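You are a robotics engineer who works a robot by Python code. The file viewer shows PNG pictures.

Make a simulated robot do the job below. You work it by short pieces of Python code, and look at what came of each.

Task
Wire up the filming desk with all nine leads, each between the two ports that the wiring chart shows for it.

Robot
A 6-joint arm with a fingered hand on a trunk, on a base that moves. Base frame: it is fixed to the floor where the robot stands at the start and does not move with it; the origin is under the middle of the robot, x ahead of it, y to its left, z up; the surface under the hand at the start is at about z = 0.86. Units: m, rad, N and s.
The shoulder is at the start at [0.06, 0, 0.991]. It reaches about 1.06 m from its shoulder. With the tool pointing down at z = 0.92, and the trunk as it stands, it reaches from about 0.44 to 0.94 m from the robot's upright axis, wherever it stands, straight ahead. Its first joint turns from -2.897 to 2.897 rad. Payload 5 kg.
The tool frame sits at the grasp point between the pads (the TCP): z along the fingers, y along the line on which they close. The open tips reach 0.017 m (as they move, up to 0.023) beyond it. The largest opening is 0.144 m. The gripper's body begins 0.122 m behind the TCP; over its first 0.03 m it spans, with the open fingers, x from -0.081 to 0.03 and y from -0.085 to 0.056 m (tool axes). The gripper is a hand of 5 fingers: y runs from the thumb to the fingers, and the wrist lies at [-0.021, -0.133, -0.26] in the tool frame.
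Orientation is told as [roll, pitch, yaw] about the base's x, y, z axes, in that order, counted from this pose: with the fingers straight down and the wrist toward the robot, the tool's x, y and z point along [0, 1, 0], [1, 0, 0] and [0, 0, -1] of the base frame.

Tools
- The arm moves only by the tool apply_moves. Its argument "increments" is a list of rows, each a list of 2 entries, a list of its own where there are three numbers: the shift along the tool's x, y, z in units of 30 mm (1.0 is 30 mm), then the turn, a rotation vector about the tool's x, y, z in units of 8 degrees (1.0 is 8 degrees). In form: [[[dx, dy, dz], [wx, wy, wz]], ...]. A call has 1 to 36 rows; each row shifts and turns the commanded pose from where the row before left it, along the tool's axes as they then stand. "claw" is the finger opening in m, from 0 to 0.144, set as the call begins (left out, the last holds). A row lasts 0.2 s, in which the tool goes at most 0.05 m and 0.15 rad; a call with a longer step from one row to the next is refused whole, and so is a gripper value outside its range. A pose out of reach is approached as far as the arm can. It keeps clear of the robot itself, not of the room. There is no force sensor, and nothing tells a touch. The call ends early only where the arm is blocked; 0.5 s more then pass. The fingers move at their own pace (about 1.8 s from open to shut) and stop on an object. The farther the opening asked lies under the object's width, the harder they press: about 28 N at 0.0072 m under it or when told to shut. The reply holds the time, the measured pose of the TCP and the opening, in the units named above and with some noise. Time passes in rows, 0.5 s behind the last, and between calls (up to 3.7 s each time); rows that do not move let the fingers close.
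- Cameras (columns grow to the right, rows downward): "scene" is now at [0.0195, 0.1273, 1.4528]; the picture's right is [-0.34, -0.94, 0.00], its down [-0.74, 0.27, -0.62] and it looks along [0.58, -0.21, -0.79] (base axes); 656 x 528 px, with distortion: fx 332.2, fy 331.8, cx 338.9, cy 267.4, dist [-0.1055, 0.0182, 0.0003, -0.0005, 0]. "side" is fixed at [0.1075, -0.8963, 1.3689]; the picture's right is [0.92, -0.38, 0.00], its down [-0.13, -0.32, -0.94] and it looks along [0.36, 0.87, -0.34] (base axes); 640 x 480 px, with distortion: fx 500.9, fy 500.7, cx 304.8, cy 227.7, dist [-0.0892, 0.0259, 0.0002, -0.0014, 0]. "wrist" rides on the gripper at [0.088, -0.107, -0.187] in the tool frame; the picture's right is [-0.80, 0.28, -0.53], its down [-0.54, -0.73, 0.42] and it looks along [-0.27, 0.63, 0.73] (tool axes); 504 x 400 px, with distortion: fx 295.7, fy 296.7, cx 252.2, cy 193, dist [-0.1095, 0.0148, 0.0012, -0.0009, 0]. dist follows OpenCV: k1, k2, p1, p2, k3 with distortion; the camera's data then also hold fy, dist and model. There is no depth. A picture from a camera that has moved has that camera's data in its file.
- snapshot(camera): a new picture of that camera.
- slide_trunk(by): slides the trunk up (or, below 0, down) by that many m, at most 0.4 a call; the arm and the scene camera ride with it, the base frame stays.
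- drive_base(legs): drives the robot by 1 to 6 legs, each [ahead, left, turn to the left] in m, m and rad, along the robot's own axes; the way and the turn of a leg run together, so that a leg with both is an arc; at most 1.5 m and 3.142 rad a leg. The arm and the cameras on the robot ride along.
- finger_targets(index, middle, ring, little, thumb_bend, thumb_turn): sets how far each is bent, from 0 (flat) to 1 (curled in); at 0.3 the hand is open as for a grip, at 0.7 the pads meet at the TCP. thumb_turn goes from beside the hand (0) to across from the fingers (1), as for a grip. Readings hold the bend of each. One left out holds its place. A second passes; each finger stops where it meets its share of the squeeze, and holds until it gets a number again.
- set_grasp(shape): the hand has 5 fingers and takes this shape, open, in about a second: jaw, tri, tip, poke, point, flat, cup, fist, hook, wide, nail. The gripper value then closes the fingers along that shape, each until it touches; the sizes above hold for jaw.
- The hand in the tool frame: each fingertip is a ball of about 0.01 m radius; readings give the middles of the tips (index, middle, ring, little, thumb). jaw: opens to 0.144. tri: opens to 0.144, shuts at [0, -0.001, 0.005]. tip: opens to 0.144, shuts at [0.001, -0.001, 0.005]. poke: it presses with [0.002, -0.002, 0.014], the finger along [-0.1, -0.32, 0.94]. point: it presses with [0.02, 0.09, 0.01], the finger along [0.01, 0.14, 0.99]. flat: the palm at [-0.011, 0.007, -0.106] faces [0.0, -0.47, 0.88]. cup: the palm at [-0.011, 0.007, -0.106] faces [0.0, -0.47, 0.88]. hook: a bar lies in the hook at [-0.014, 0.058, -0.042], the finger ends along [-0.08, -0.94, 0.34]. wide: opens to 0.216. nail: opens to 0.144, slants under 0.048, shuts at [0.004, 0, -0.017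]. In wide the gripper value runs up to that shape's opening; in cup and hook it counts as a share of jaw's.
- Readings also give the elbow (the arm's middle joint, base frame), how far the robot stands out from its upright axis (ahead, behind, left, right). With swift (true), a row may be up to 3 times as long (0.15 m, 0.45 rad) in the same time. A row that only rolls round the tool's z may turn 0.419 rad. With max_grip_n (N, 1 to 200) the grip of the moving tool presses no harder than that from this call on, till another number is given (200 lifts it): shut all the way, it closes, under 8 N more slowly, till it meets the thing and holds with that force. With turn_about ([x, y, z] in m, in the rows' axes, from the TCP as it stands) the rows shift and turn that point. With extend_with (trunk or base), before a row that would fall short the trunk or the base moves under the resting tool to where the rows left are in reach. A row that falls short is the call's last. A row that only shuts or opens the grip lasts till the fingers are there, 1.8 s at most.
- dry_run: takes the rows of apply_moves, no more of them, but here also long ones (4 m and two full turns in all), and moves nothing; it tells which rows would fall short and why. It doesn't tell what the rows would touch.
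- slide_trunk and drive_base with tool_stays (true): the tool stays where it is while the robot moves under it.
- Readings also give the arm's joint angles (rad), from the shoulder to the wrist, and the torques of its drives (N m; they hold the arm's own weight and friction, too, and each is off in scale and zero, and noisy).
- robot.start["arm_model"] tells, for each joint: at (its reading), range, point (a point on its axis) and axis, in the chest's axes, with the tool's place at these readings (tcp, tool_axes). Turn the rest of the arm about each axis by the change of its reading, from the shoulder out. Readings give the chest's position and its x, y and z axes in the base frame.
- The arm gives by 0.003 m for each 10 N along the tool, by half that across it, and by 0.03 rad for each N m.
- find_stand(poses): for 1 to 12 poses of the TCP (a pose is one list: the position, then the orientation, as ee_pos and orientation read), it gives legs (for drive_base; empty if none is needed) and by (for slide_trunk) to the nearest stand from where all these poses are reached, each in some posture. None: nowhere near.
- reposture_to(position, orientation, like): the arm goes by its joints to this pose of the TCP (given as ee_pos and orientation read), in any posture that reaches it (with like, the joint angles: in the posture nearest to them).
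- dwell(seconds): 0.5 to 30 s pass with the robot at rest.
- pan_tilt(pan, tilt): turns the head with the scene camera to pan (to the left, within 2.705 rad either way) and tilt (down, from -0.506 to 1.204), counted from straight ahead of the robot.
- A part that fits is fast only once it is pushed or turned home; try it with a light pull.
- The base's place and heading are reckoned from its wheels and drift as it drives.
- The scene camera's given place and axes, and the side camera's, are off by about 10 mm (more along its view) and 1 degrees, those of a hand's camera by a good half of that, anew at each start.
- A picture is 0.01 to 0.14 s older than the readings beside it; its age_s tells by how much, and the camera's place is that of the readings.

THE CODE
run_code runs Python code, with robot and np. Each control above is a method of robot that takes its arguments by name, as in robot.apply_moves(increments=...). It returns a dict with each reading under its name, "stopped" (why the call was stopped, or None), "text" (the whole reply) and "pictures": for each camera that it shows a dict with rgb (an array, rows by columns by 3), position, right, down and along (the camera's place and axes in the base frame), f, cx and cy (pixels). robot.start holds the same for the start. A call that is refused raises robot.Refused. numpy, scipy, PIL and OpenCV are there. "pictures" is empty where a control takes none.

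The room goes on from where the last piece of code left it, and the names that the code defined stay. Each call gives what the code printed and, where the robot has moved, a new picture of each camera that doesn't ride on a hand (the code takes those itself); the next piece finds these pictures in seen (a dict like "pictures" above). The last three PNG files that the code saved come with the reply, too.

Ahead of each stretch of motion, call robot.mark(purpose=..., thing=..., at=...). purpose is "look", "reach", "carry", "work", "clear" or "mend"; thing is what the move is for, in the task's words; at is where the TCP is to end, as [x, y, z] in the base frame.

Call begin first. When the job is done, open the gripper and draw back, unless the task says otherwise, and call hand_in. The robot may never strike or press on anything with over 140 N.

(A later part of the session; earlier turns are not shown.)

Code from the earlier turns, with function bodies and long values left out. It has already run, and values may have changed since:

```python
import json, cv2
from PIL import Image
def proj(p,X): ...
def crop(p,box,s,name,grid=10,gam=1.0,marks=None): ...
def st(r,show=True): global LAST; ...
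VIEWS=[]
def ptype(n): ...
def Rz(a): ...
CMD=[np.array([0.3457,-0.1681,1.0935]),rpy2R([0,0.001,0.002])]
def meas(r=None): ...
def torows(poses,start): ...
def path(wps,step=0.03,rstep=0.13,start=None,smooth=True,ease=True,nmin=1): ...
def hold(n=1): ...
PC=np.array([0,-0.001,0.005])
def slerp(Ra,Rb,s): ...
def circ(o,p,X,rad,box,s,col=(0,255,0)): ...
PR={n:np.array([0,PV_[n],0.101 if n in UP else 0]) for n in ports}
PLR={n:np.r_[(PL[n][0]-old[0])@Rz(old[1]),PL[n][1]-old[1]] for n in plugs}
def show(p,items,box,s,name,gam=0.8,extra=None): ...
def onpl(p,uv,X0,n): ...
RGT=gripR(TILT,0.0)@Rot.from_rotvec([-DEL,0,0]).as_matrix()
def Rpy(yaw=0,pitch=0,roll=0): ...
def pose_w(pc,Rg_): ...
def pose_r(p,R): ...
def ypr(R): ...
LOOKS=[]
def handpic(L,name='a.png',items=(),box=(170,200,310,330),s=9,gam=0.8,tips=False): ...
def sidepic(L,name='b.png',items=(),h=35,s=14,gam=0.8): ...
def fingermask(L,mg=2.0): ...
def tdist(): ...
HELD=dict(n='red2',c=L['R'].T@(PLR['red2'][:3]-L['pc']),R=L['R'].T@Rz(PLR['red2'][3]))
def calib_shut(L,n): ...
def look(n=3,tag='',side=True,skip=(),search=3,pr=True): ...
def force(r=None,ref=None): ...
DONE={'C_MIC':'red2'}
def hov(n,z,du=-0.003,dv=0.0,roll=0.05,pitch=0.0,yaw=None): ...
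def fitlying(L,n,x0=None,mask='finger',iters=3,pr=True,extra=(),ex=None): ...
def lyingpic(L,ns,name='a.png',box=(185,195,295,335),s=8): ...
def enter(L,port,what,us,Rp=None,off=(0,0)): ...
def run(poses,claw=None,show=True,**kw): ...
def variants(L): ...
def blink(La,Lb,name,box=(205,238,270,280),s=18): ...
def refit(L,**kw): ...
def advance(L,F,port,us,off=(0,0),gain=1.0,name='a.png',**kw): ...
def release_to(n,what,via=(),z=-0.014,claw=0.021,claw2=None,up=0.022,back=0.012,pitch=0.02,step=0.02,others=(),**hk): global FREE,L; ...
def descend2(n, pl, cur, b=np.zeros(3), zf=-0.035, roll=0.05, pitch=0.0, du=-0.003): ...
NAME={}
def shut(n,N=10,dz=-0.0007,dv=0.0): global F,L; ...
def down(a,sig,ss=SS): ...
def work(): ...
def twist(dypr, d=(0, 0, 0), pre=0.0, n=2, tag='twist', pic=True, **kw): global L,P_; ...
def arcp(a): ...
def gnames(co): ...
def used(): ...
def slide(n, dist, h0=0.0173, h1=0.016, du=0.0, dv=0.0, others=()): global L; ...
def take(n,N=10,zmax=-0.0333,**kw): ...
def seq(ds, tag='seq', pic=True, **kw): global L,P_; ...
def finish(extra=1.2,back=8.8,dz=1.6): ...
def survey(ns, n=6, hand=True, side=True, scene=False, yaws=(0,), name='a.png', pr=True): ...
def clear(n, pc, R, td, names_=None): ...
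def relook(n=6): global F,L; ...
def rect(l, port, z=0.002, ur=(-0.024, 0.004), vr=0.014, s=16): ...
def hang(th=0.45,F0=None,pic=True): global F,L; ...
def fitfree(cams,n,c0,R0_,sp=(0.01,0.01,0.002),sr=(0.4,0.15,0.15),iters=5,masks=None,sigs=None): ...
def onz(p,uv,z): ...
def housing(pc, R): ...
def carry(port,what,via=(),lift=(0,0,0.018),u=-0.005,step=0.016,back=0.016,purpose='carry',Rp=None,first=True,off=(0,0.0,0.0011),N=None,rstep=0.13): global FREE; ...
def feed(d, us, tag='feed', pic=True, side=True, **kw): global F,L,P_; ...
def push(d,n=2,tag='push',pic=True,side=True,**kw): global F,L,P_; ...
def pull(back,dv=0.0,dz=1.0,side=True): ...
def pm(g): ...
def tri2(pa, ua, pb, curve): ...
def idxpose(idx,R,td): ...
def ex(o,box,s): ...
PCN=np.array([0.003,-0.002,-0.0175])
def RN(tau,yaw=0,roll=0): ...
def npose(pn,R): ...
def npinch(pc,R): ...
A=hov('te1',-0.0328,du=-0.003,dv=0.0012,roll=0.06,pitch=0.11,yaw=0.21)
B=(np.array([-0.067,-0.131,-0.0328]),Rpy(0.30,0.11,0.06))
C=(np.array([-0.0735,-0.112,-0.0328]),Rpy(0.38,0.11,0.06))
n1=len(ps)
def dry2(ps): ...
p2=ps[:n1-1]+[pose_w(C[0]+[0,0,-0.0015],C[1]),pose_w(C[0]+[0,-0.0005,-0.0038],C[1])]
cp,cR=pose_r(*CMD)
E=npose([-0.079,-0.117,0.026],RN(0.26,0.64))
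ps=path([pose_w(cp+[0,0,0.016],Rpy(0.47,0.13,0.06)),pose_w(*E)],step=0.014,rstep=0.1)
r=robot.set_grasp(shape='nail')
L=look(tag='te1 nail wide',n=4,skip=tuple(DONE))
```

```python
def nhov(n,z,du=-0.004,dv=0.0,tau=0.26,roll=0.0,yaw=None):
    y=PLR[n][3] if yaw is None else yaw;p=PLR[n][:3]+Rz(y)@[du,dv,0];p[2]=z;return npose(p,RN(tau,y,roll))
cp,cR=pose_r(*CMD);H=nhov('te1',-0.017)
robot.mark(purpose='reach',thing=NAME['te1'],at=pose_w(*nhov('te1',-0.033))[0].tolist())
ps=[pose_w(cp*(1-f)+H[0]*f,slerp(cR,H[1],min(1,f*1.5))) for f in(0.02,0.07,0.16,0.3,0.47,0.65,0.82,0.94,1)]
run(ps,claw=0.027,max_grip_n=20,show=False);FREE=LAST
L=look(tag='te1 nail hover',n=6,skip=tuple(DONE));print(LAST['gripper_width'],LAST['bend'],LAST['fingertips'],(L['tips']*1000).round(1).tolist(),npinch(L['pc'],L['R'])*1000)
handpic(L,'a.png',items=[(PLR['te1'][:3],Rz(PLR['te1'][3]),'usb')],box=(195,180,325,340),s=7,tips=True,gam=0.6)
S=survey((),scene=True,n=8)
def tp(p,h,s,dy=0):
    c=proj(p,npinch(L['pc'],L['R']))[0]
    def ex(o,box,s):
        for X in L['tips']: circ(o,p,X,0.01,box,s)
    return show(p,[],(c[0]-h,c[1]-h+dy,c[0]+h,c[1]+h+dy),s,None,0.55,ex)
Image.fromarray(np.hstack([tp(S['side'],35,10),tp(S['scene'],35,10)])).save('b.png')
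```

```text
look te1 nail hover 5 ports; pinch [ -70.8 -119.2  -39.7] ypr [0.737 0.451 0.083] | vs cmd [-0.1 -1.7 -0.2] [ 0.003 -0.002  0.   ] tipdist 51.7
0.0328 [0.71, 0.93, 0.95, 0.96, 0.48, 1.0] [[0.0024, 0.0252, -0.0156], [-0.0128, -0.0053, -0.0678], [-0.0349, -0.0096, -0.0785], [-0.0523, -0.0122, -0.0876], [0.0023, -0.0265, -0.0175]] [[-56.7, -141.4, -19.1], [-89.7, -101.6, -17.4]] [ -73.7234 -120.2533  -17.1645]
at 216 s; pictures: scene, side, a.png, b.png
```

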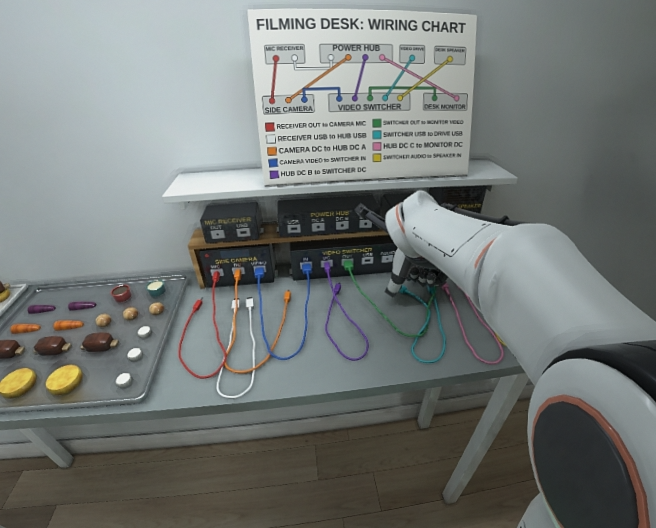

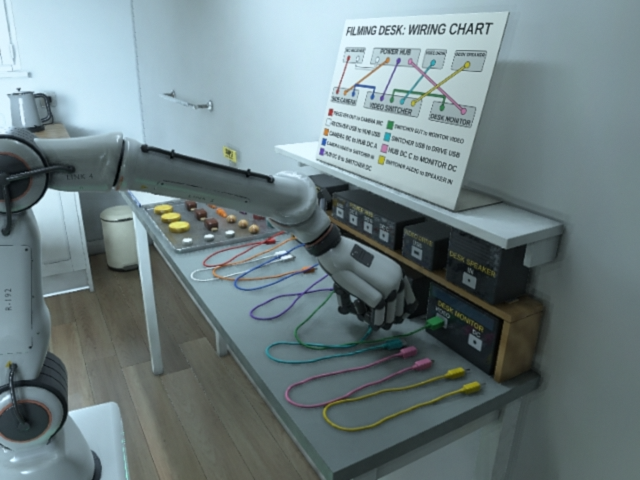

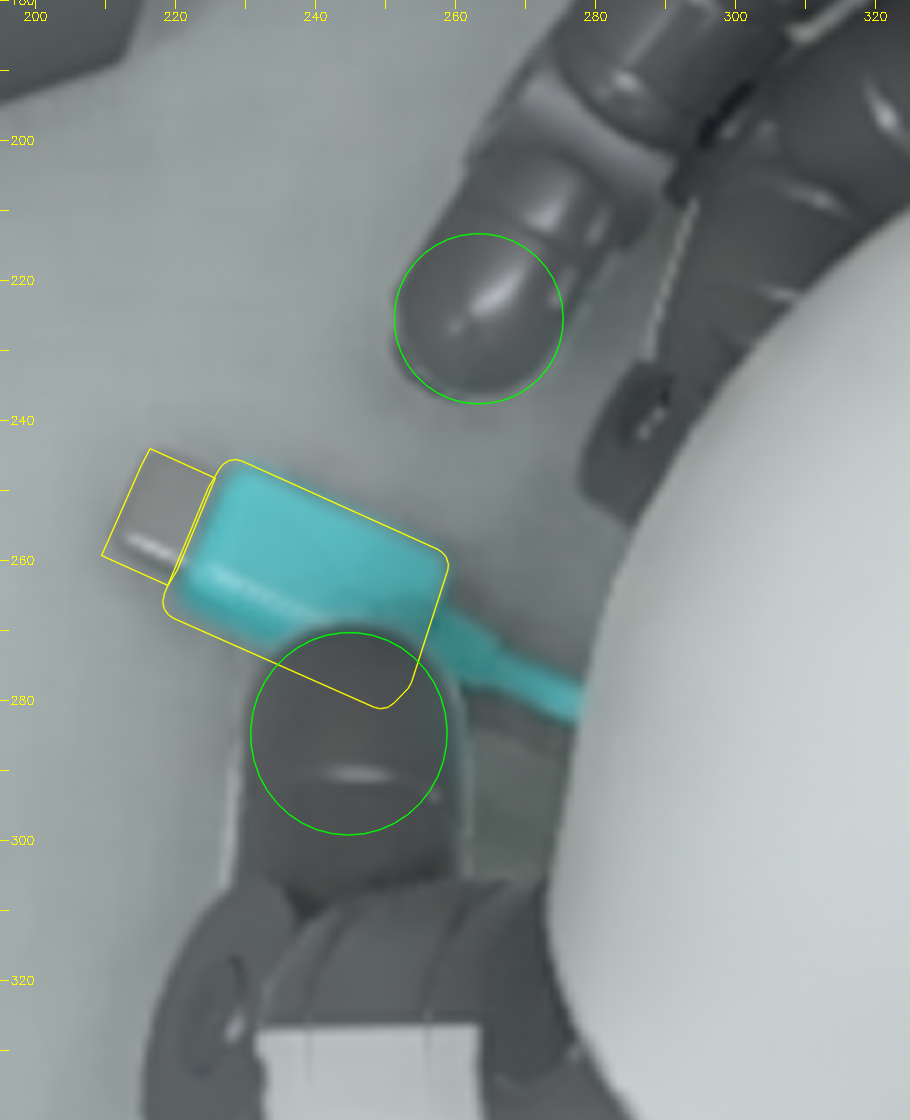

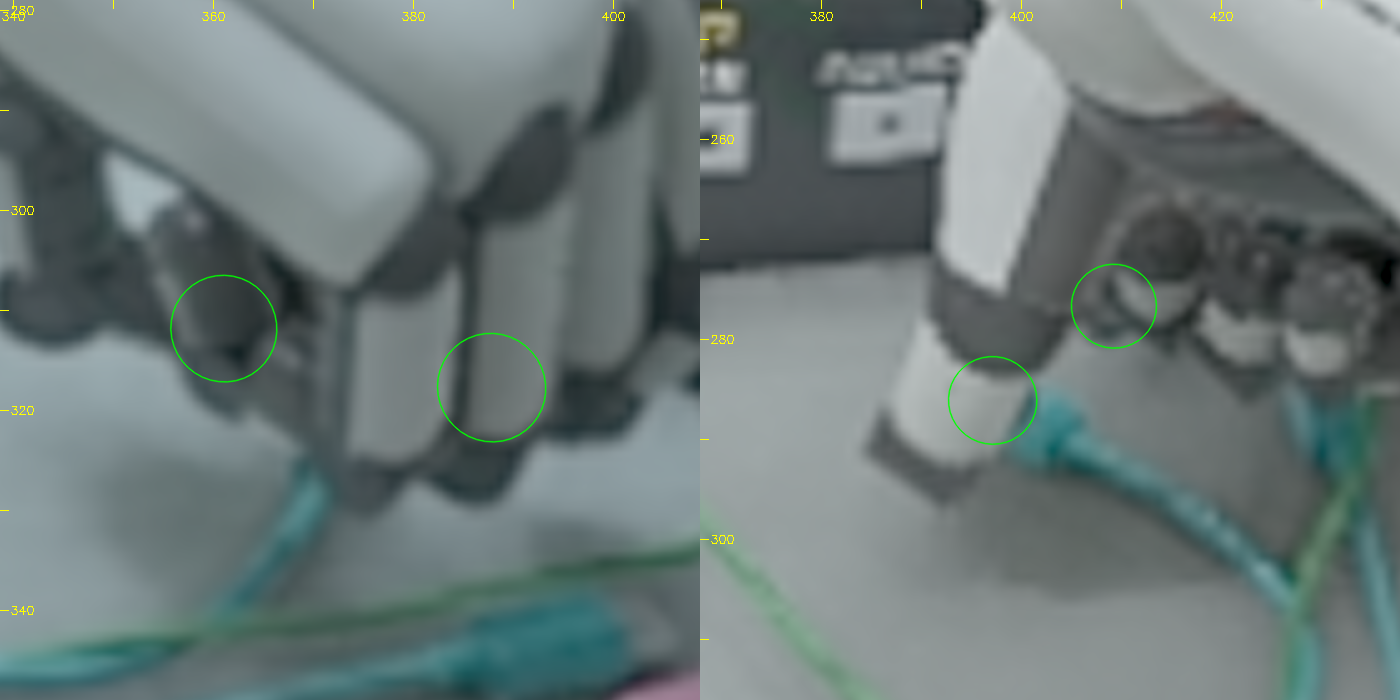

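```python
cp,cR=pose_r(*CMD);H=nhov('te1',-0.0345,dv=0.0017,tau=0.22)
ps=[pose_w(cp*(1-f)+H[0]*f,slerp(cR,H[1],f)) for f in(0.2,0.5,0.76,0.93,1)]
run(ps,show=False)
L=look(tag='te1 nail open',n=6,skip=tuple(DONE));print(force(),LAST['gripper_width'],LAST['bend'],(L['tips']*1000).round(1).tolist(),npinch(L['pc'],L['R'])*1000)
def nmask(L,mg=1.5):
    ci,ct=proj(L['cam'],L['tips'])
    def f(Gp):
        x,y=Gp[...,0],Gp[...,1]
        m=np.hypot(x-ct[0],y-ct[1])<15.5+mg
        m|=(abs(x-ct[0])<17+mg)&(y>ct[1])
        m|=np.hypot(x-ci[0],y-ci[1])<13+mg
        m|=x>272
        return m
    return f
PLR['te1']=fitlying(L,'te1',mask='none',ex=nmask(L))
print('tips in plug frame',(((L['tips']-PLR['te1'][:3])@Rz(PLR['te1'][3]))*1000).round(1).tolist())
handpic(L,'a.png',items=[(PLR['te1'][:3],Rz(PLR['te1'][3]),'usb')],box=(195,190,315,320),s=8,tips=True,gam=0.6)
S=survey((),scene=True,n=8)
Image.fromarray(np.hstack([tp(S['side'],35,10),tp(S['scene'],35,10)])).save('b.png')
```

```text
look te1 nail open 3 ports; pinch [ -72.  -118.5  -58. ] ypr [0.739 0.49  0.088] | vs cmd [ 0.5 -1.7 -0.9] [ 0.003 -0.002  0.003] tipdist 48.6
[ 0.2 -0.6 -0.2] 0.0265 [0.72, 0.93, 0.95, 0.96, 0.48, 1.0] [[-56.9, -138.6, -37.8], [-88.0, -101.4, -35.0]] [ -74.1656 -118.9974  -35.3773]
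lying te1 [ -70.5 -116.5  -38.9] 0.666 moved [-0.07 -0.4  -0.01] cost/n 1.4
tips in plug frame [[-2.9, -25.8, 1.1], [-4.4, 22.7, 3.9]]
at 217 s; pictures: scene, side, a.png, b.png
```

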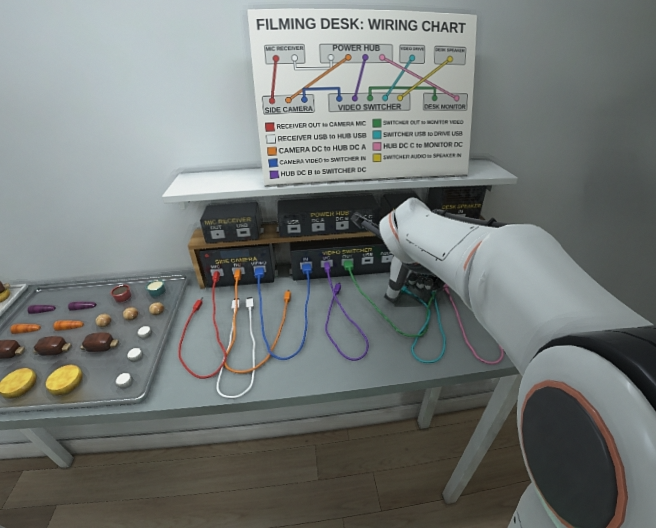

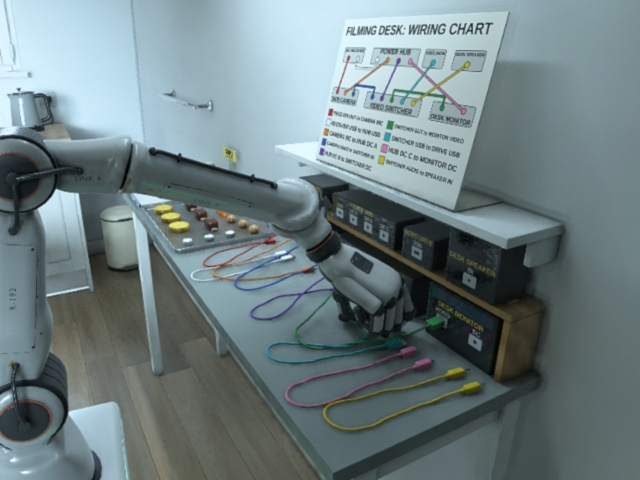

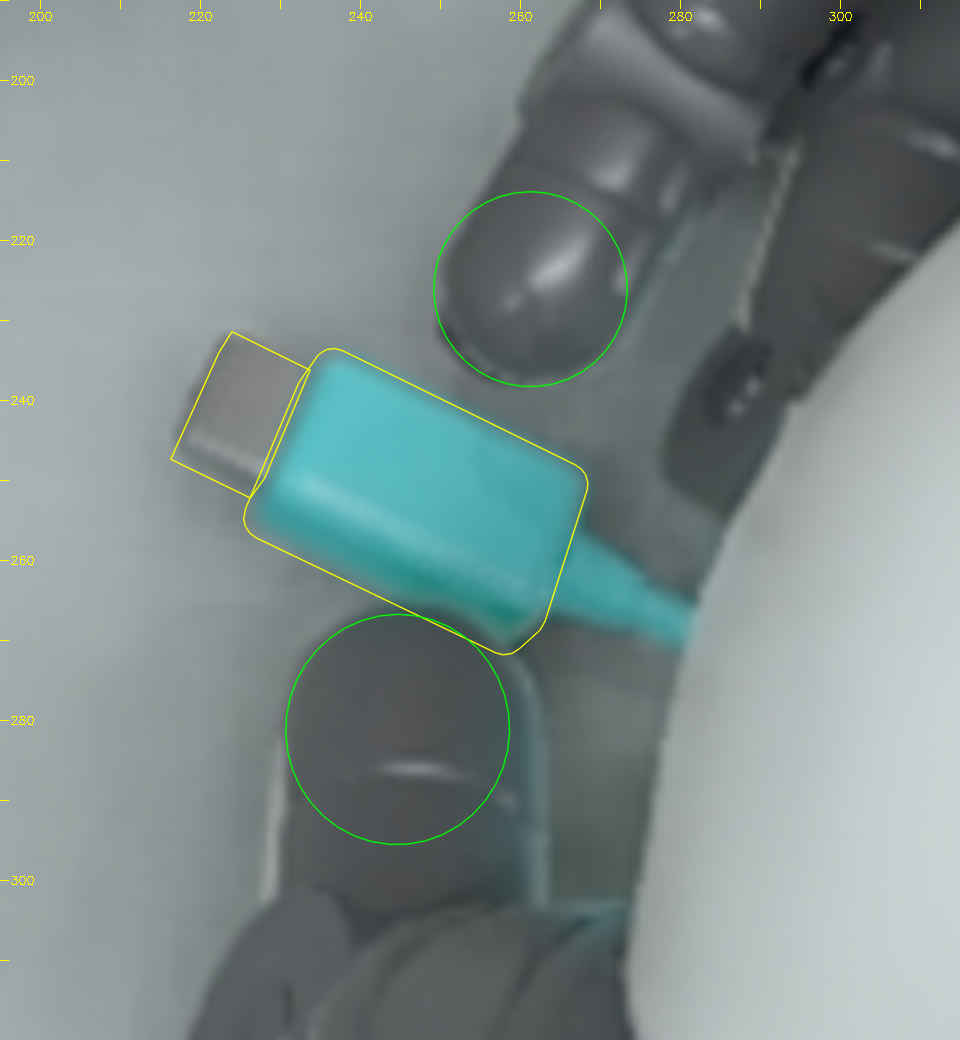

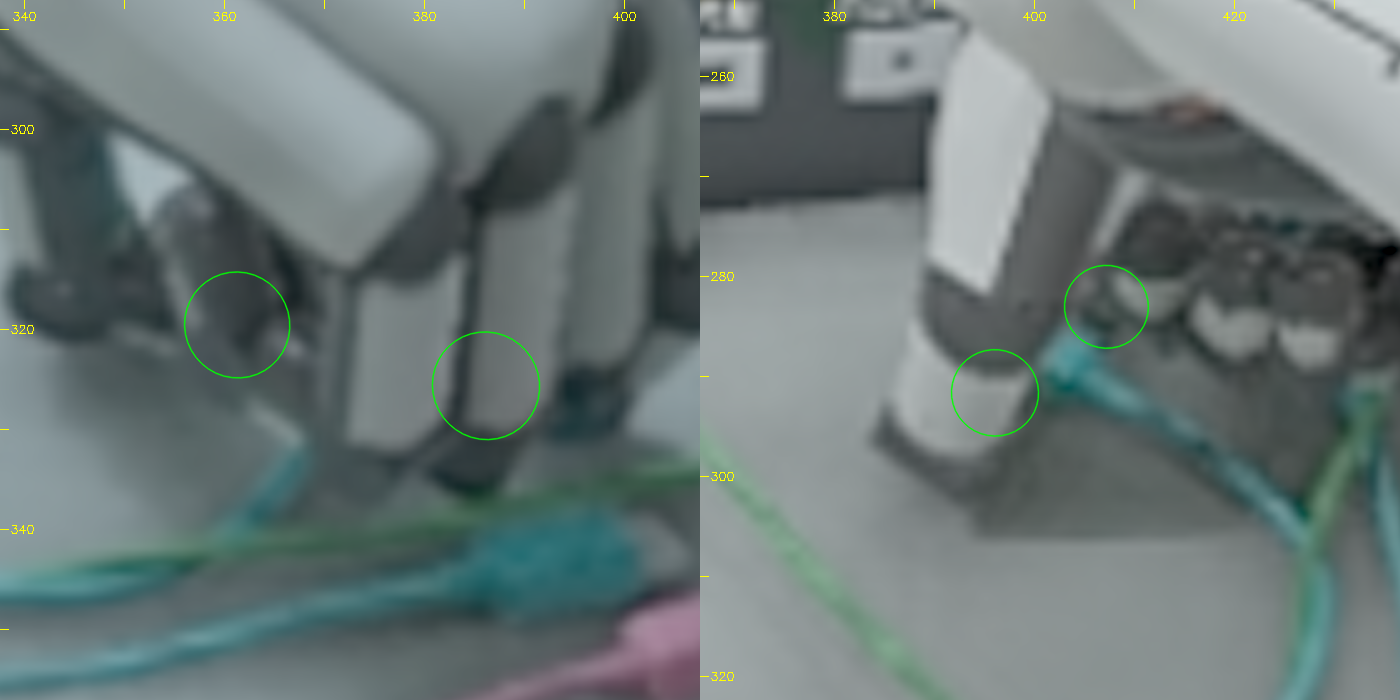

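```python
H=nhov('te1',-0.0372,dv=0.003,tau=0.22)
run([pose_w(*H)],show=False)
L=look(tag='te1 nail open',n=6,skip=tuple(DONE));print(force(),LAST['gripper_width'],LAST['bend'],LAST['fingertips'],(L['tips']*1000).round(1).tolist(),npinch(L['pc'],L['R'])*1000)
print('by readings',npinch(*pose_r(*meas()))*1000)
handpic(L,'a.png',items=[(PLR['te1'][:3],Rz(PLR['te1'][3]),'usb')],box=(195,190,315,320),s=8,tips=True,gam=0.6)
S=survey((),scene=True,n=8)
Image.fromarray(np.hstack([tp(S['side'],35,10),tp(S['scene'],35,10)])).save('b.png')
```

```text
look te1 nail open 3 ports; pinch [ -72.9 -118.   -58.7] ypr [0.731 0.489 0.086] | vs cmd [ 0.5 -1.9  1.1] [ 0.007 -0.004  0.002] tipdist 48.7
[-1.9  0.1 -2.5] 0.0274 [0.72, 0.93, 0.95, 0.96, 0.48, 1.0] [[0.0028, 0.0242, -0.0146], [-0.0119, -0.0052, -0.0672], [-0.0349, -0.0096, -0.0785], [-0.0512, -0.012, -0.0879], [0.0034, -0.0244, -0.0178]] [[-58.4, -138.7, -38.9], [-88.8, -100.8, -35.7]] [ -75.114  -118.4936  -36.061 ]
by readings [ -76.1683 -119.2133  -36.033 ]
at 218 s; pictures: scene, side, a.png, b.png
```

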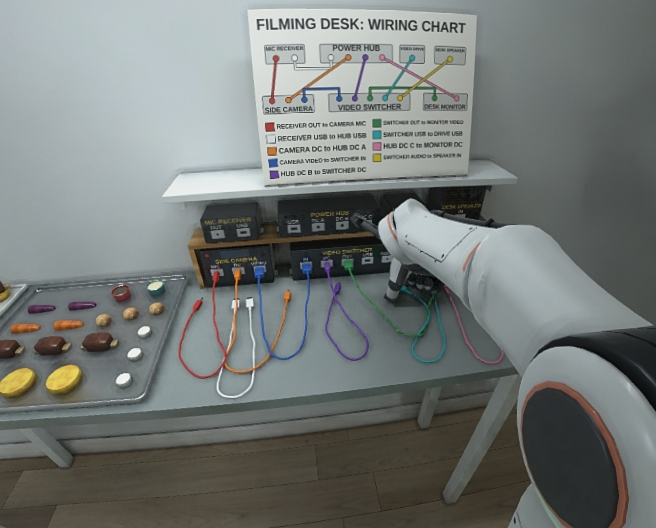

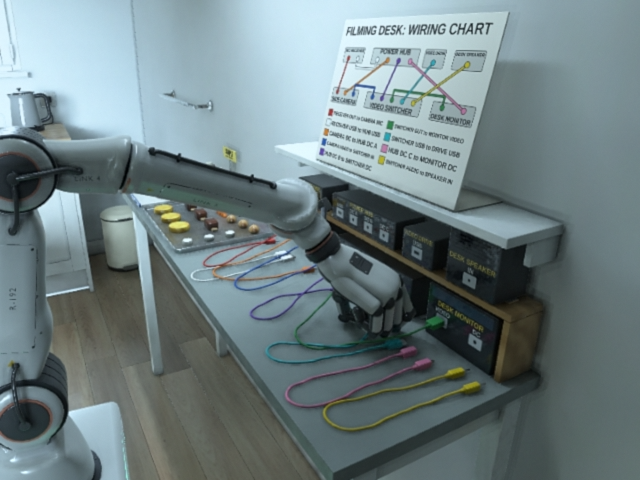

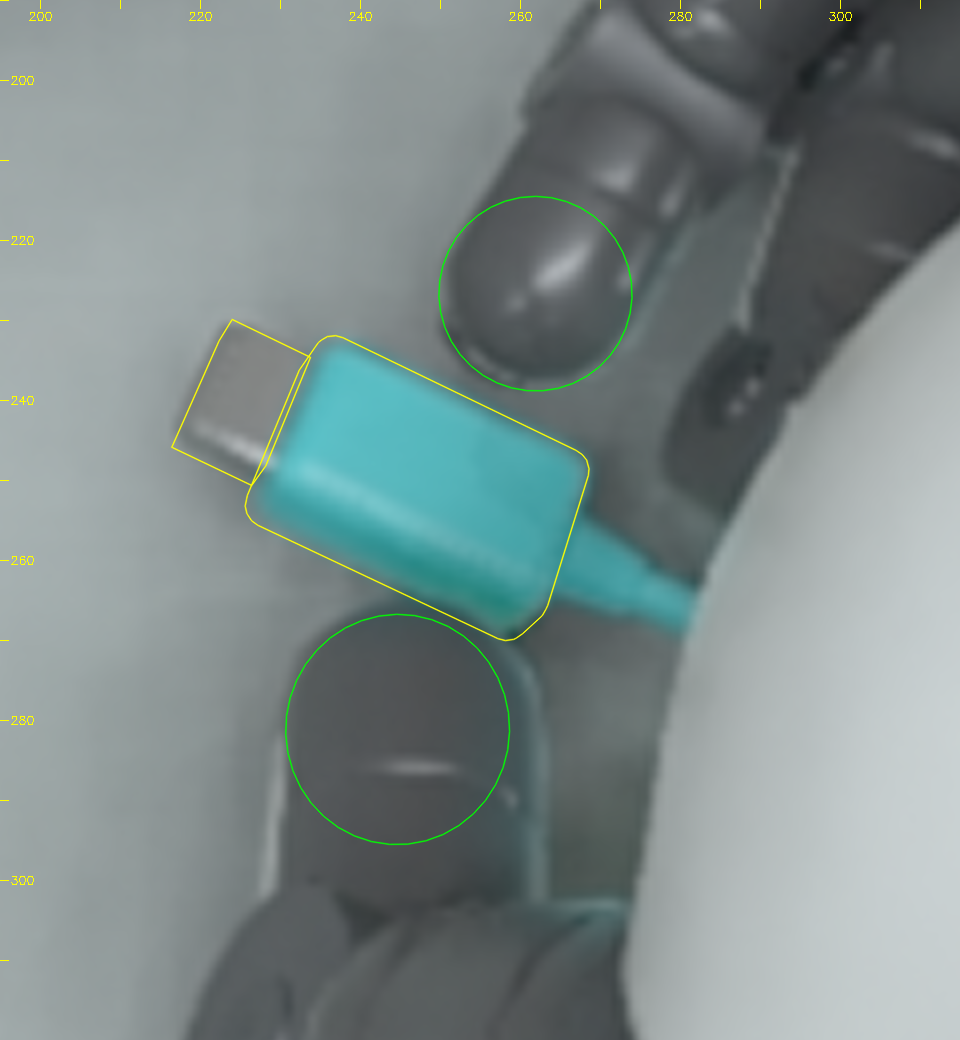

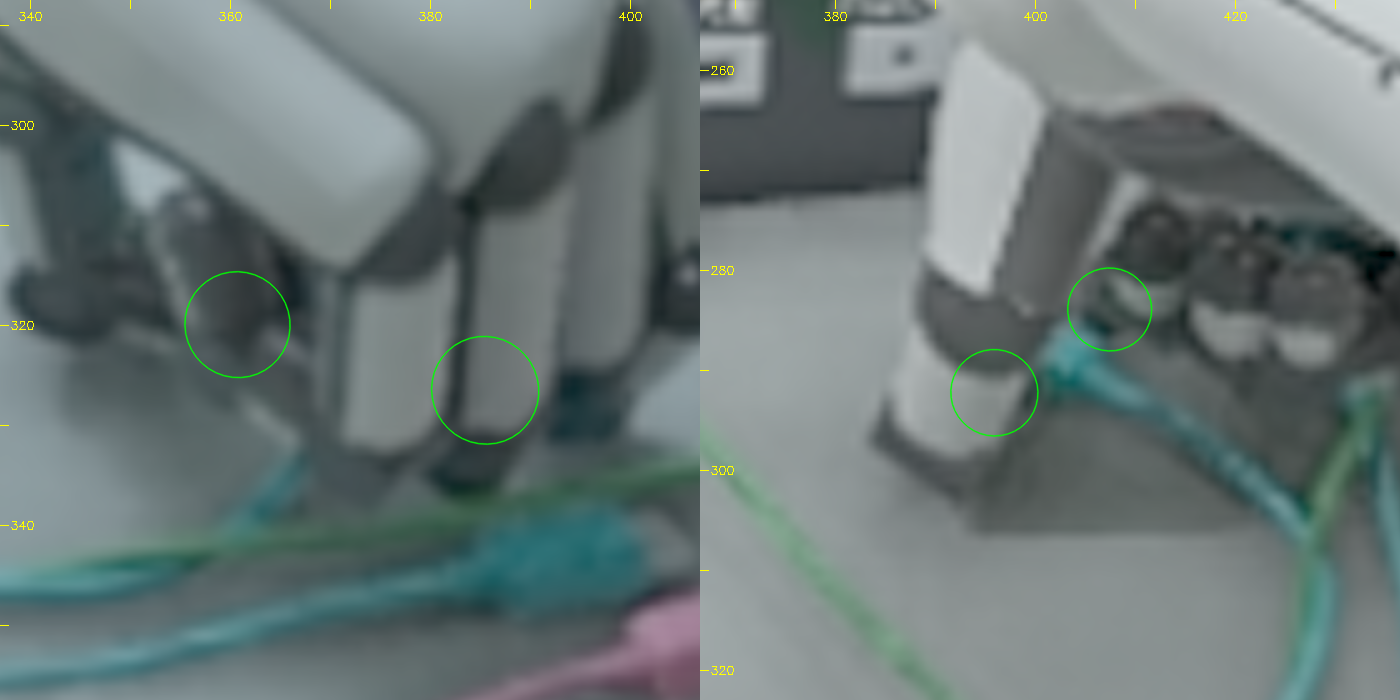

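```python
run(hold(1),claw=0.0,max_grip_n=5,show=False)
print(LAST['t'],LAST['gripper_width'],round(tdist()*1000,1))
L=look(tag='te1 nail shut',n=5,skip=tuple(DONE));print(force(),LAST['gripper_width'],LAST['bend'],LAST['fingertips'],(L['tips']*1000).round(1).tolist(),npinch(L['pc'],L['R'])*1000)
handpic(L,'a.png',items=[(PLR['te1'][:3],Rz(PLR['te1'][3]),'usb')],box=(195,190,315,320),s=8,tips=True,gam=0.6)
```

```text
218.5 0.0173 37.2
look te1 nail shut 3 ports; pinch [ -73.4 -117.8  -58.5] ypr [0.731 0.489 0.088] | vs cmd [-0.  -1.7  1.3] [ 0.006 -0.003  0.003] tipdist 37.2
[-0.5 -0.3 -3.1] 0.0173 [0.73, 0.93, 0.95, 0.96, 0.52, 1.0] [[0.0039, 0.0168, -0.0159], [-0.0119, -0.0052, -0.0672], [-0.0349, -0.0096, -0.0785], [-0.0512, -0.012, -0.0879], [0.0044, -0.0203, -0.0185]] [[-62.9, -132.3, -37.3], [-86.1, -103.3, -34.6]] [ -75.6128 -118.32    -35.9189]
at 218 s; pictures: scene, side, a.png
```

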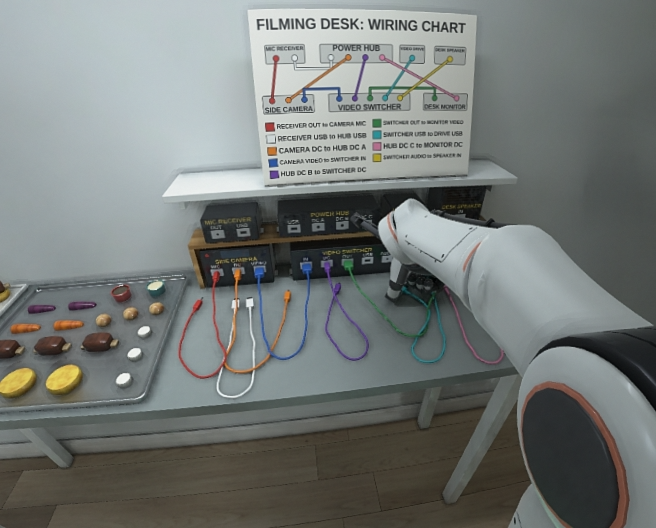

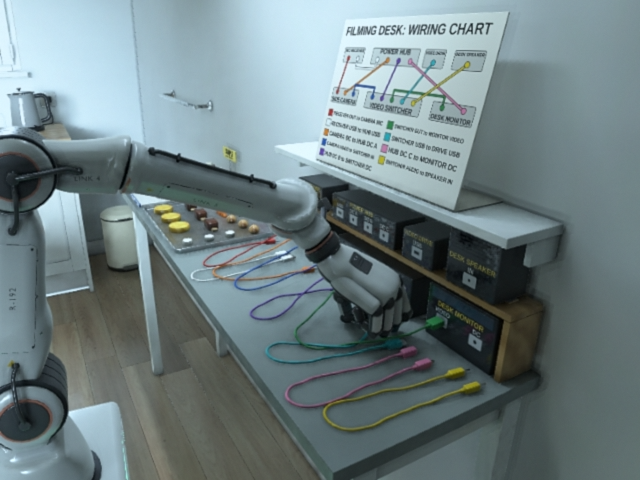

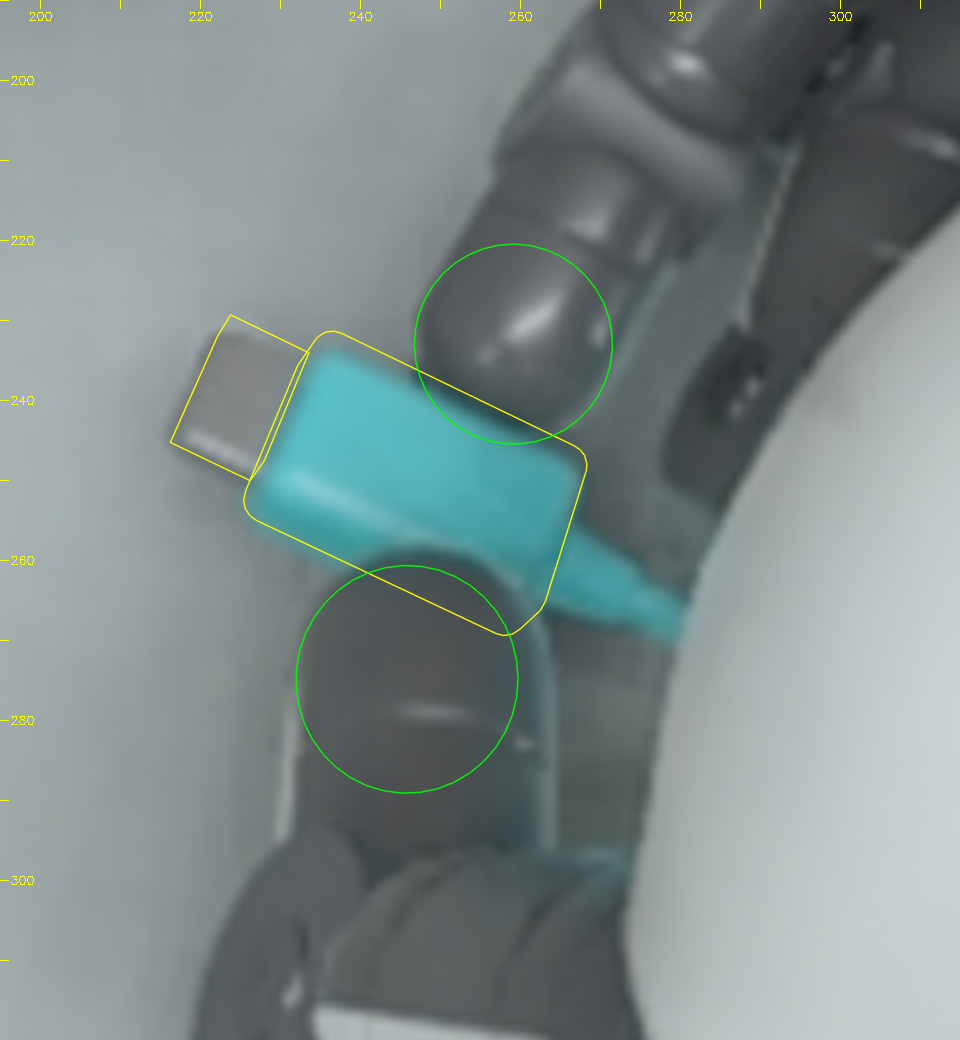

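```python
if '_fingermask' not in globals(): _fingermask=fingermask
def fingermask(L,mg=2.0): return nmask(L,mg+0.5) if L['r']['shape']=='nail' else _fingermask(L,mg)
F=calib_shut(L,'te1');print('tips in plug frame',((L['tips']-F['c'])@F['R']*1000).round(1).tolist())
cp,cR=pose_r(*CMD)
robot.mark(purpose='carry',thing='lift the teal plug',at=pose_w(cp+[0,0,0.02],cR)[0].tolist())
run([pose_w(cp+[0,0,z],cR) for z in(0.004,0.011,0.018,0.021)],show=False);FREE=LAST
L=look(tag='te1 nail lifted',n=5,skip=tuple(DONE));print(LAST['gripper_width'],round(tdist()*1000,1),LAST['fingertips'][0],LAST['fingertips'][4])
F=refit(L,side=False,sr=(0.03,0.2,0.1));print('in hand',(HELD['c']*1000).round(1),ypr(HELD['R']).round(3),'tips in plug frame',((L['tips']-F['c'])@F['R']*1000).round(1).tolist())
handpic(L,'a.png',items=[(F['c'],F['R'],'usb')],box=(195,190,315,320),s=8,tips=True,gam=0.6)
S=survey((),scene=True,n=6)
Image.fromarray(np.hstack([tp(S['side'],35,10),tp(S['scene'],35,10)])).save('b.png')
```

```text
fit c [ -71.7 -115.6  -38.9] ypr [0.662 0.    0.002] TIP [ -54.3 -102.   -38.9] d [-1.2  0.9  0. ] [-0.004  0.     0.002] [-0.2 -1.  -0.1] cost 49.2 sd [0.13 0.15 0.05 0.01 0.   0.03]
in hand [-6.8  2.1 18.5] [-0.032 -0.493 -0.06 ]
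tips in plug frame [[-3.3, -18.5, 1.6], [-3.8, 18.6, 4.2]]
look te1 nail lifted 4 ports; pinch [ -74.2 -117.3  -39.4] ypr [0.731 0.489 0.089] | vs cmd [-0.9 -1.2 -0.6] [ 0.006 -0.002  0.004] tipdist 35.2
0.0133 35.2 [0.0037, 0.0161, -0.0168] [0.003, -0.0191, -0.0183]
fit c [ -73.1 -114.7  -19.9] ypr [0.654 0.04  0.099] TIP [ -55.6 -101.3  -20.8] d [-0.2  0.2 -0.1] [-0.007  0.04   0.096] [-0.1  0.1  0. ] cost 28.5 sd [0.23 0.26 0.58 0.01 0.03 0.06]
in hand [-6.9  2.8 18.2] [-0.043 -0.454  0.041] tips in plug frame [[-3.5, -18.2, 4.3], [-5.2, 17.0, 2.1]]
at 220 s; pictures: scene, side, a.png, b.png
```

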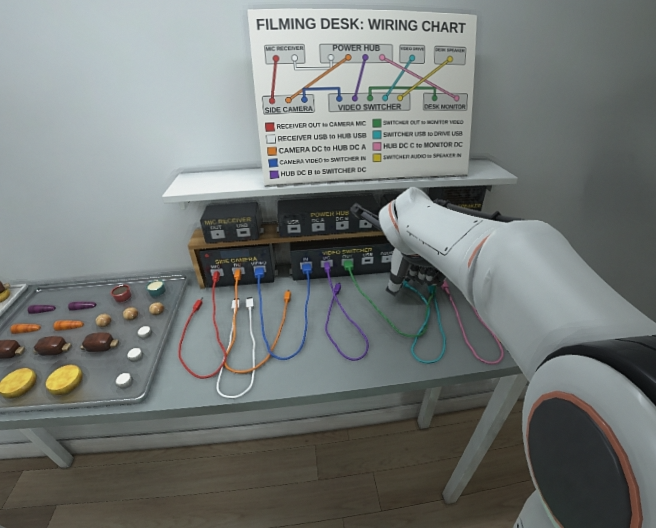

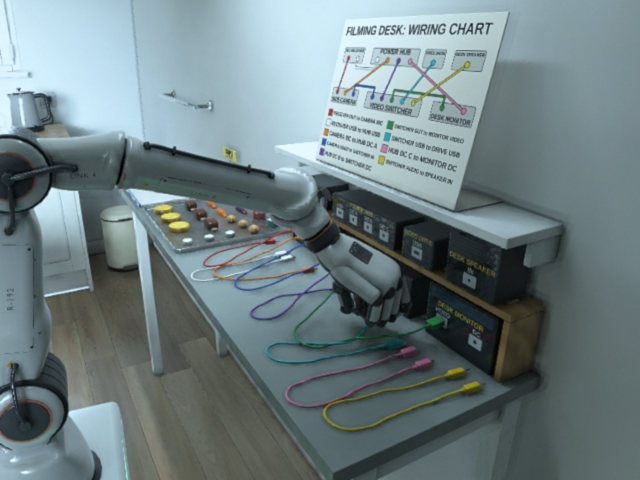

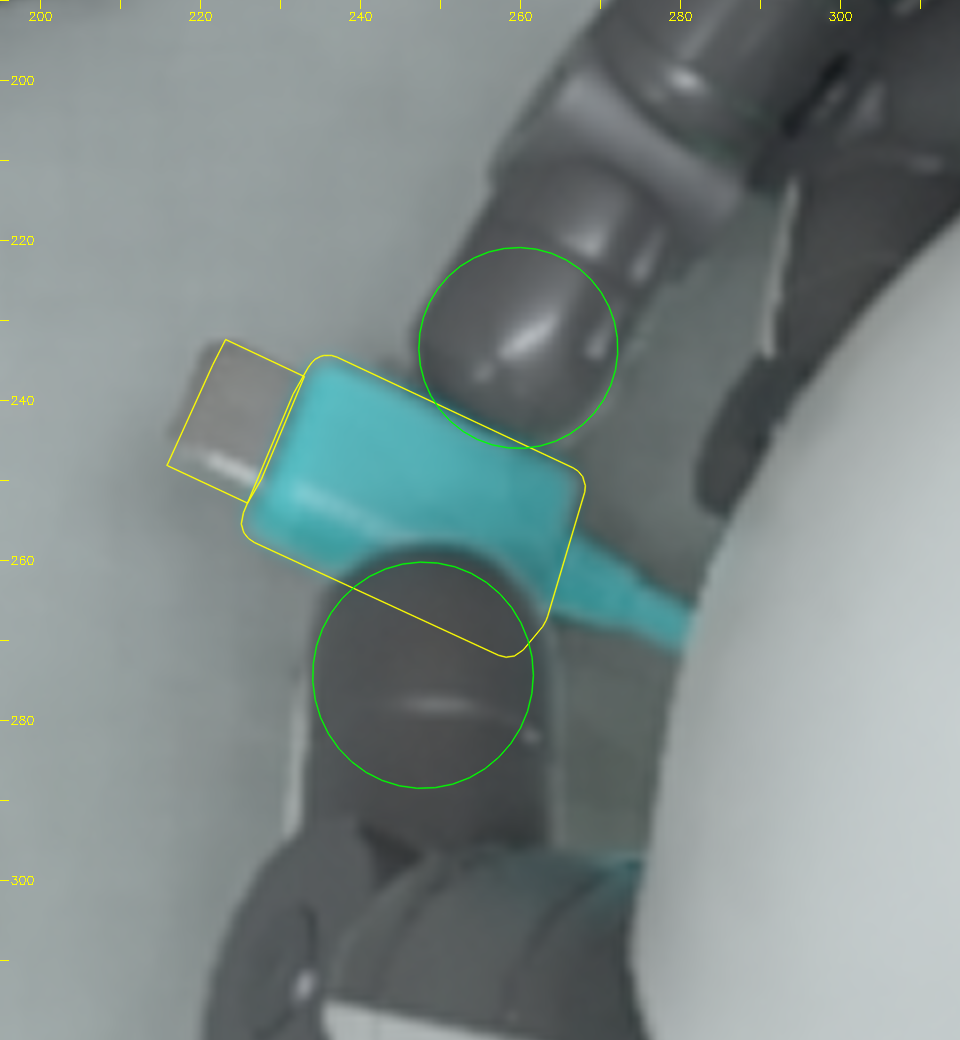

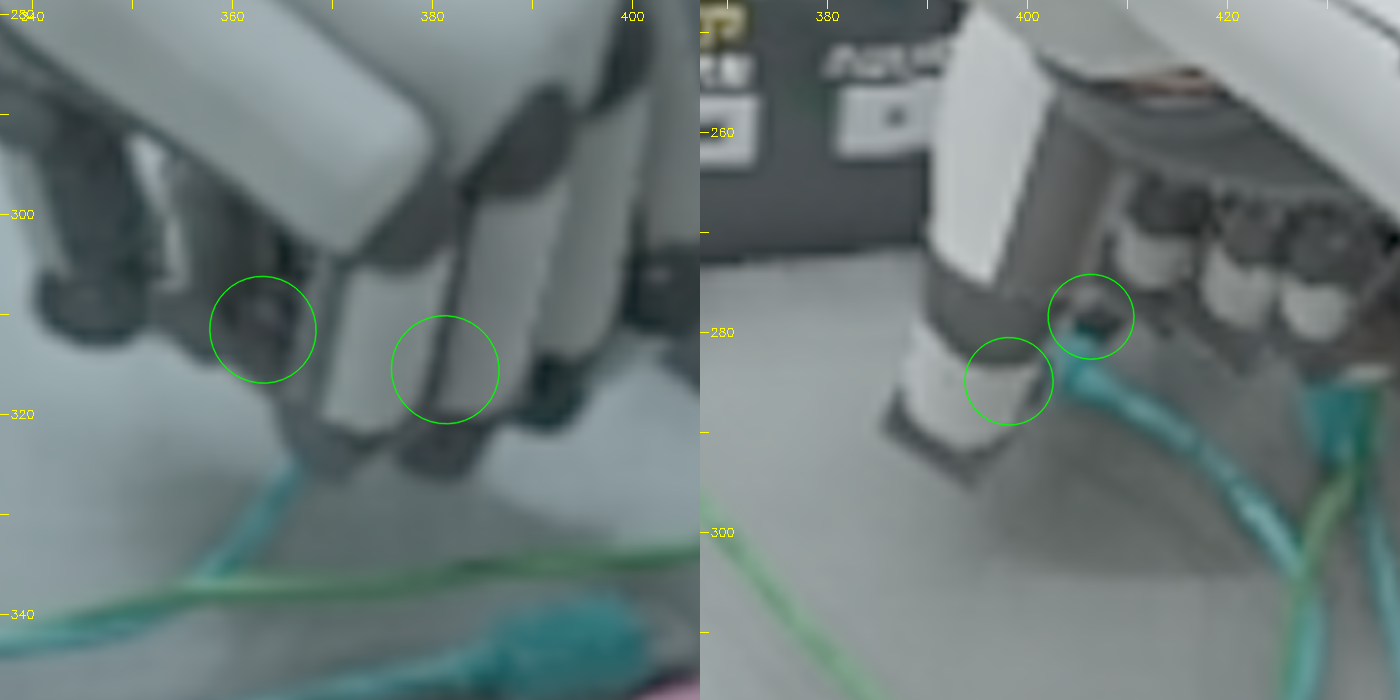

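```python
def tri3(obs):
    A=np.zeros((3,3));b=np.zeros(3)
    for p,uv in obs:
        X=onz(p,np.array(uv,float),-0.05);o=p['position'];d=(X-o)/np.linalg.norm(X-o);M=np.eye(3)-np.outer(d,d);A+=M;b+=M@o
    X=np.linalg.solve(A,b);return X,[round(float(np.linalg.norm(proj(p,X)[0]-uv)),1) for p,uv in obs]
def tool(X,l=None):
    l=L if l is None else l
    return ((RGT.T@l['R'].T@(X-l['pc'])+PC)*1000).round(1)
o1=crop(S['cam'],(200,250,310,370),7,None,gam=0.5);o2=crop(S['side'],(335,285,375,328),19.5,None,gam=0.45);o3=crop(S['scene'],(378,262,418,305),19.5,None,gam=0.6)
Image.fromarray(np.hstack([o1[:830],o2[:830],o3[:830]])).save('a.png')
o2=crop(S['side'],(320,305,450,365),9,None,gam=0.6);o3=crop(S['scene'],(385,255,465,345),6,None,gam=0.8)
Image.fromarray(np.hstack([o2[:540],o3[:540]])).save('b.png')
```

```text
at 220 s; pictures: b.png
```

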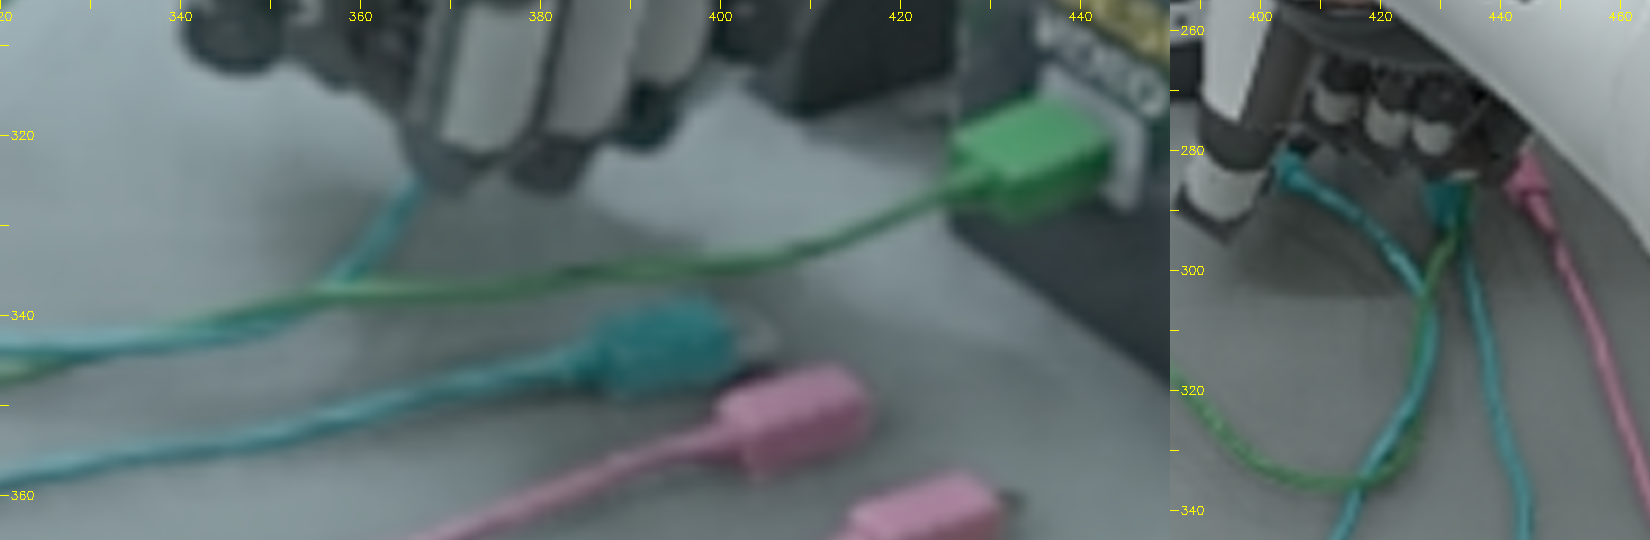

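```python
o1=crop(S['cam'],(205,250,305,370),5,None,gam=0.5);o2=crop(S['side'],(335,285,375,328),14,None,gam=0.45);o3=crop(S['scene'],(378,262,418,305),14,None,gam=0.6)
Image.fromarray(np.hstack([o1[:600],o2[:600],o3[:600]])).save('a.png')
cs=np.array([[428,325],[410,333],[400,335],[380,336.3],[360,337],[345,340]],float)
for ua in((434,288),(432,294),(429,301),(427.5,308)): print(tri2(S['scene'],ua,S['side'],cs))
```

```text
(array([-106., -185.,  -20.]), np.float64(0.1))
(array([-124., -173.,  -21.]), np.float64(0.1))
(array([-141., -160.,  -25.]), np.float64(0.1))
(array([-158., -151.,  -30.]), np.float64(0.1))
at 220 s; pictures: a.png
```

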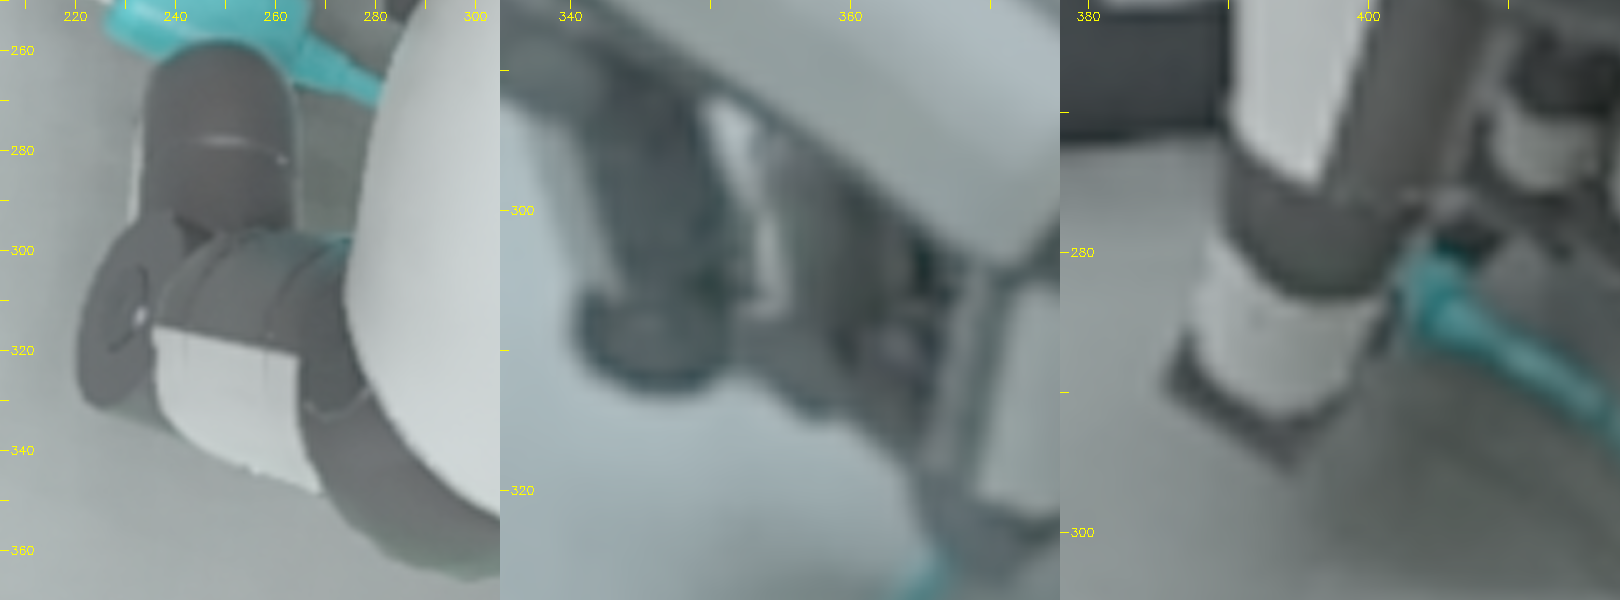

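```python
X,e=tri3([(S['cam'],(230,312)),(S['side'],(346.5,305)),(S['scene'],(389.5,284.5))]);print('front end of joint',tool(X,S),e)
X,e=tri3([(S['side'],(346,308.8)),(S['scene'],(397.5,290))]);print('rear end',tool(X,S),e)
for x in(0.010,0.015,0.02):
    Rt=S['R']@RGT;X=onpl(S['cam'],np.array([230,312.]),S['pc']+Rt@(np.array([x,0,0])-PC),Rt[:,0]);print(x,tool(X,S),proj(S['side'],X).round(1),proj(S['scene'],X).round(1))
for x in(-0.008,-0.012):
    Rt=S['R']@RGT;X=onpl(S['side'],np.array([346,308.8]),S['pc']+Rt@(np.array([x,0,0])-PC),Rt[:,0]);print(x,tool(X,S),proj(S['scene'],X).round(1))
```

```text
front end of joint [  8.9 -50.2 -27.3] [2.6, 2.8, 2.4]
rear end [-11.5 -47.1 -31.4] [0.5, 0.5]
0.01 [ 10.  -50.7 -26.4] [[348.1 302.7]] [[388.5 287. ]]
0.015 [ 15.  -54.5 -37.4] [[346.9 296.3]] [[387. 283.]]
0.02 [ 20.  -58.2 -48.5] [[345.6 289.9]] [[385.6 279. ]]
-0.008 [ -8.  -49.  -26.8] [[395.3 291.3]]
-0.012 [-12.  -47.6 -30.6] [[397.5 290.9]]
at 220 s; pictures: none, as the robot has not moved
```

```python
for port in('W_USB',):
    for yaw in(0.05,0.12,0.18):
        print(port,yaw,[(t,housing(*npose(PR[port]+[-0.0205,0,0.0035],RN(t,yaw,0.05)))) for t in(0.45,0.5,0.55,0.6,0.65)])
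for port in('D_USB','H_USB','R_USB'):
    for t in(0.3,0.4,0.5,0.6):
        pc_,R_=npose(PR[port]+[-0.019,0,0.003],RN(t,0.05,0))
        print(port,t,'cam',((pc_+R_@[-0.059,0.12,0.196])*1000).round(0))
l=[x for x in LOOKS if x['tag']=='te1 nail wide'][0]
def ex(p):
    def f(o,box,s):
        for u_,z_,col in((0,0.045,(255,0,0)),(0,0.06,(0,255,0)),(0,0.075,(0,128,255))):
            uv=(proj(p,np.linspace([u_,-0.3,z_],[u_,0.1,z_],30))-box[:2])*s
            cv2.polylines(o,[uv.round().astype(np.int32)],False,col,1)
    return f
show(l['cam'],[],(0,60,300,260),4,'a.png',0.7,ex(l['cam']))
show(S['side'],[],(400,130,560,340),5,'b.png',0.7,ex(S['side']))
show(S['scene'],[],(170,0,530,300),3.3,'c.png',0.8,ex(S['scene']))
```

```text
W_USB 0.05 [(0.45, np.float64(-9.0)), (0.5, np.float64(-9.0)), (0.55, np.float64(-3.1)), (0.6, np.float64(6.7)), (0.65, np.float64(16.4))]
W_USB 0.12 [(0.45, np.float64(-9.0)), (0.5, np.float64(-6.1)), (0.55, np.float64(3.7)), (0.6, np.float64(13.4)), (0.65, np.float64(23.0))]
W_USB 0.18 [(0.45, np.float64(-9.0)), (0.5, np.float64(-0.3)), (0.55, np.float64(9.4)), (0.6, np.float64(19.0)), (0.65, np.float64(28.5))]
D_USB 0.3 cam [  2. -35. 293.]
D_USB 0.4 cam [-17. -36. 295.]
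D_USB 0.5 cam [-36. -37. 295.]
D_USB 0.6 cam [-55. -38. 293.]
H_USB 0.3 cam [  2. 226. 293.]
H_USB 0.4 cam [-17. 225. 295.]
H_USB 0.5 cam [-36. 224. 295.]
H_USB 0.6 cam [-55. 223. 293.]
R_USB 0.3 cam [  2. 337. 293.]
R_USB 0.4 cam [-17. 336. 295.]
R_USB 0.5 cam [-36. 335. 295.]
R_USB 0.6 cam [-55. 334. 293.]
at 220 s; pictures: a.png, b.png, c.png
```

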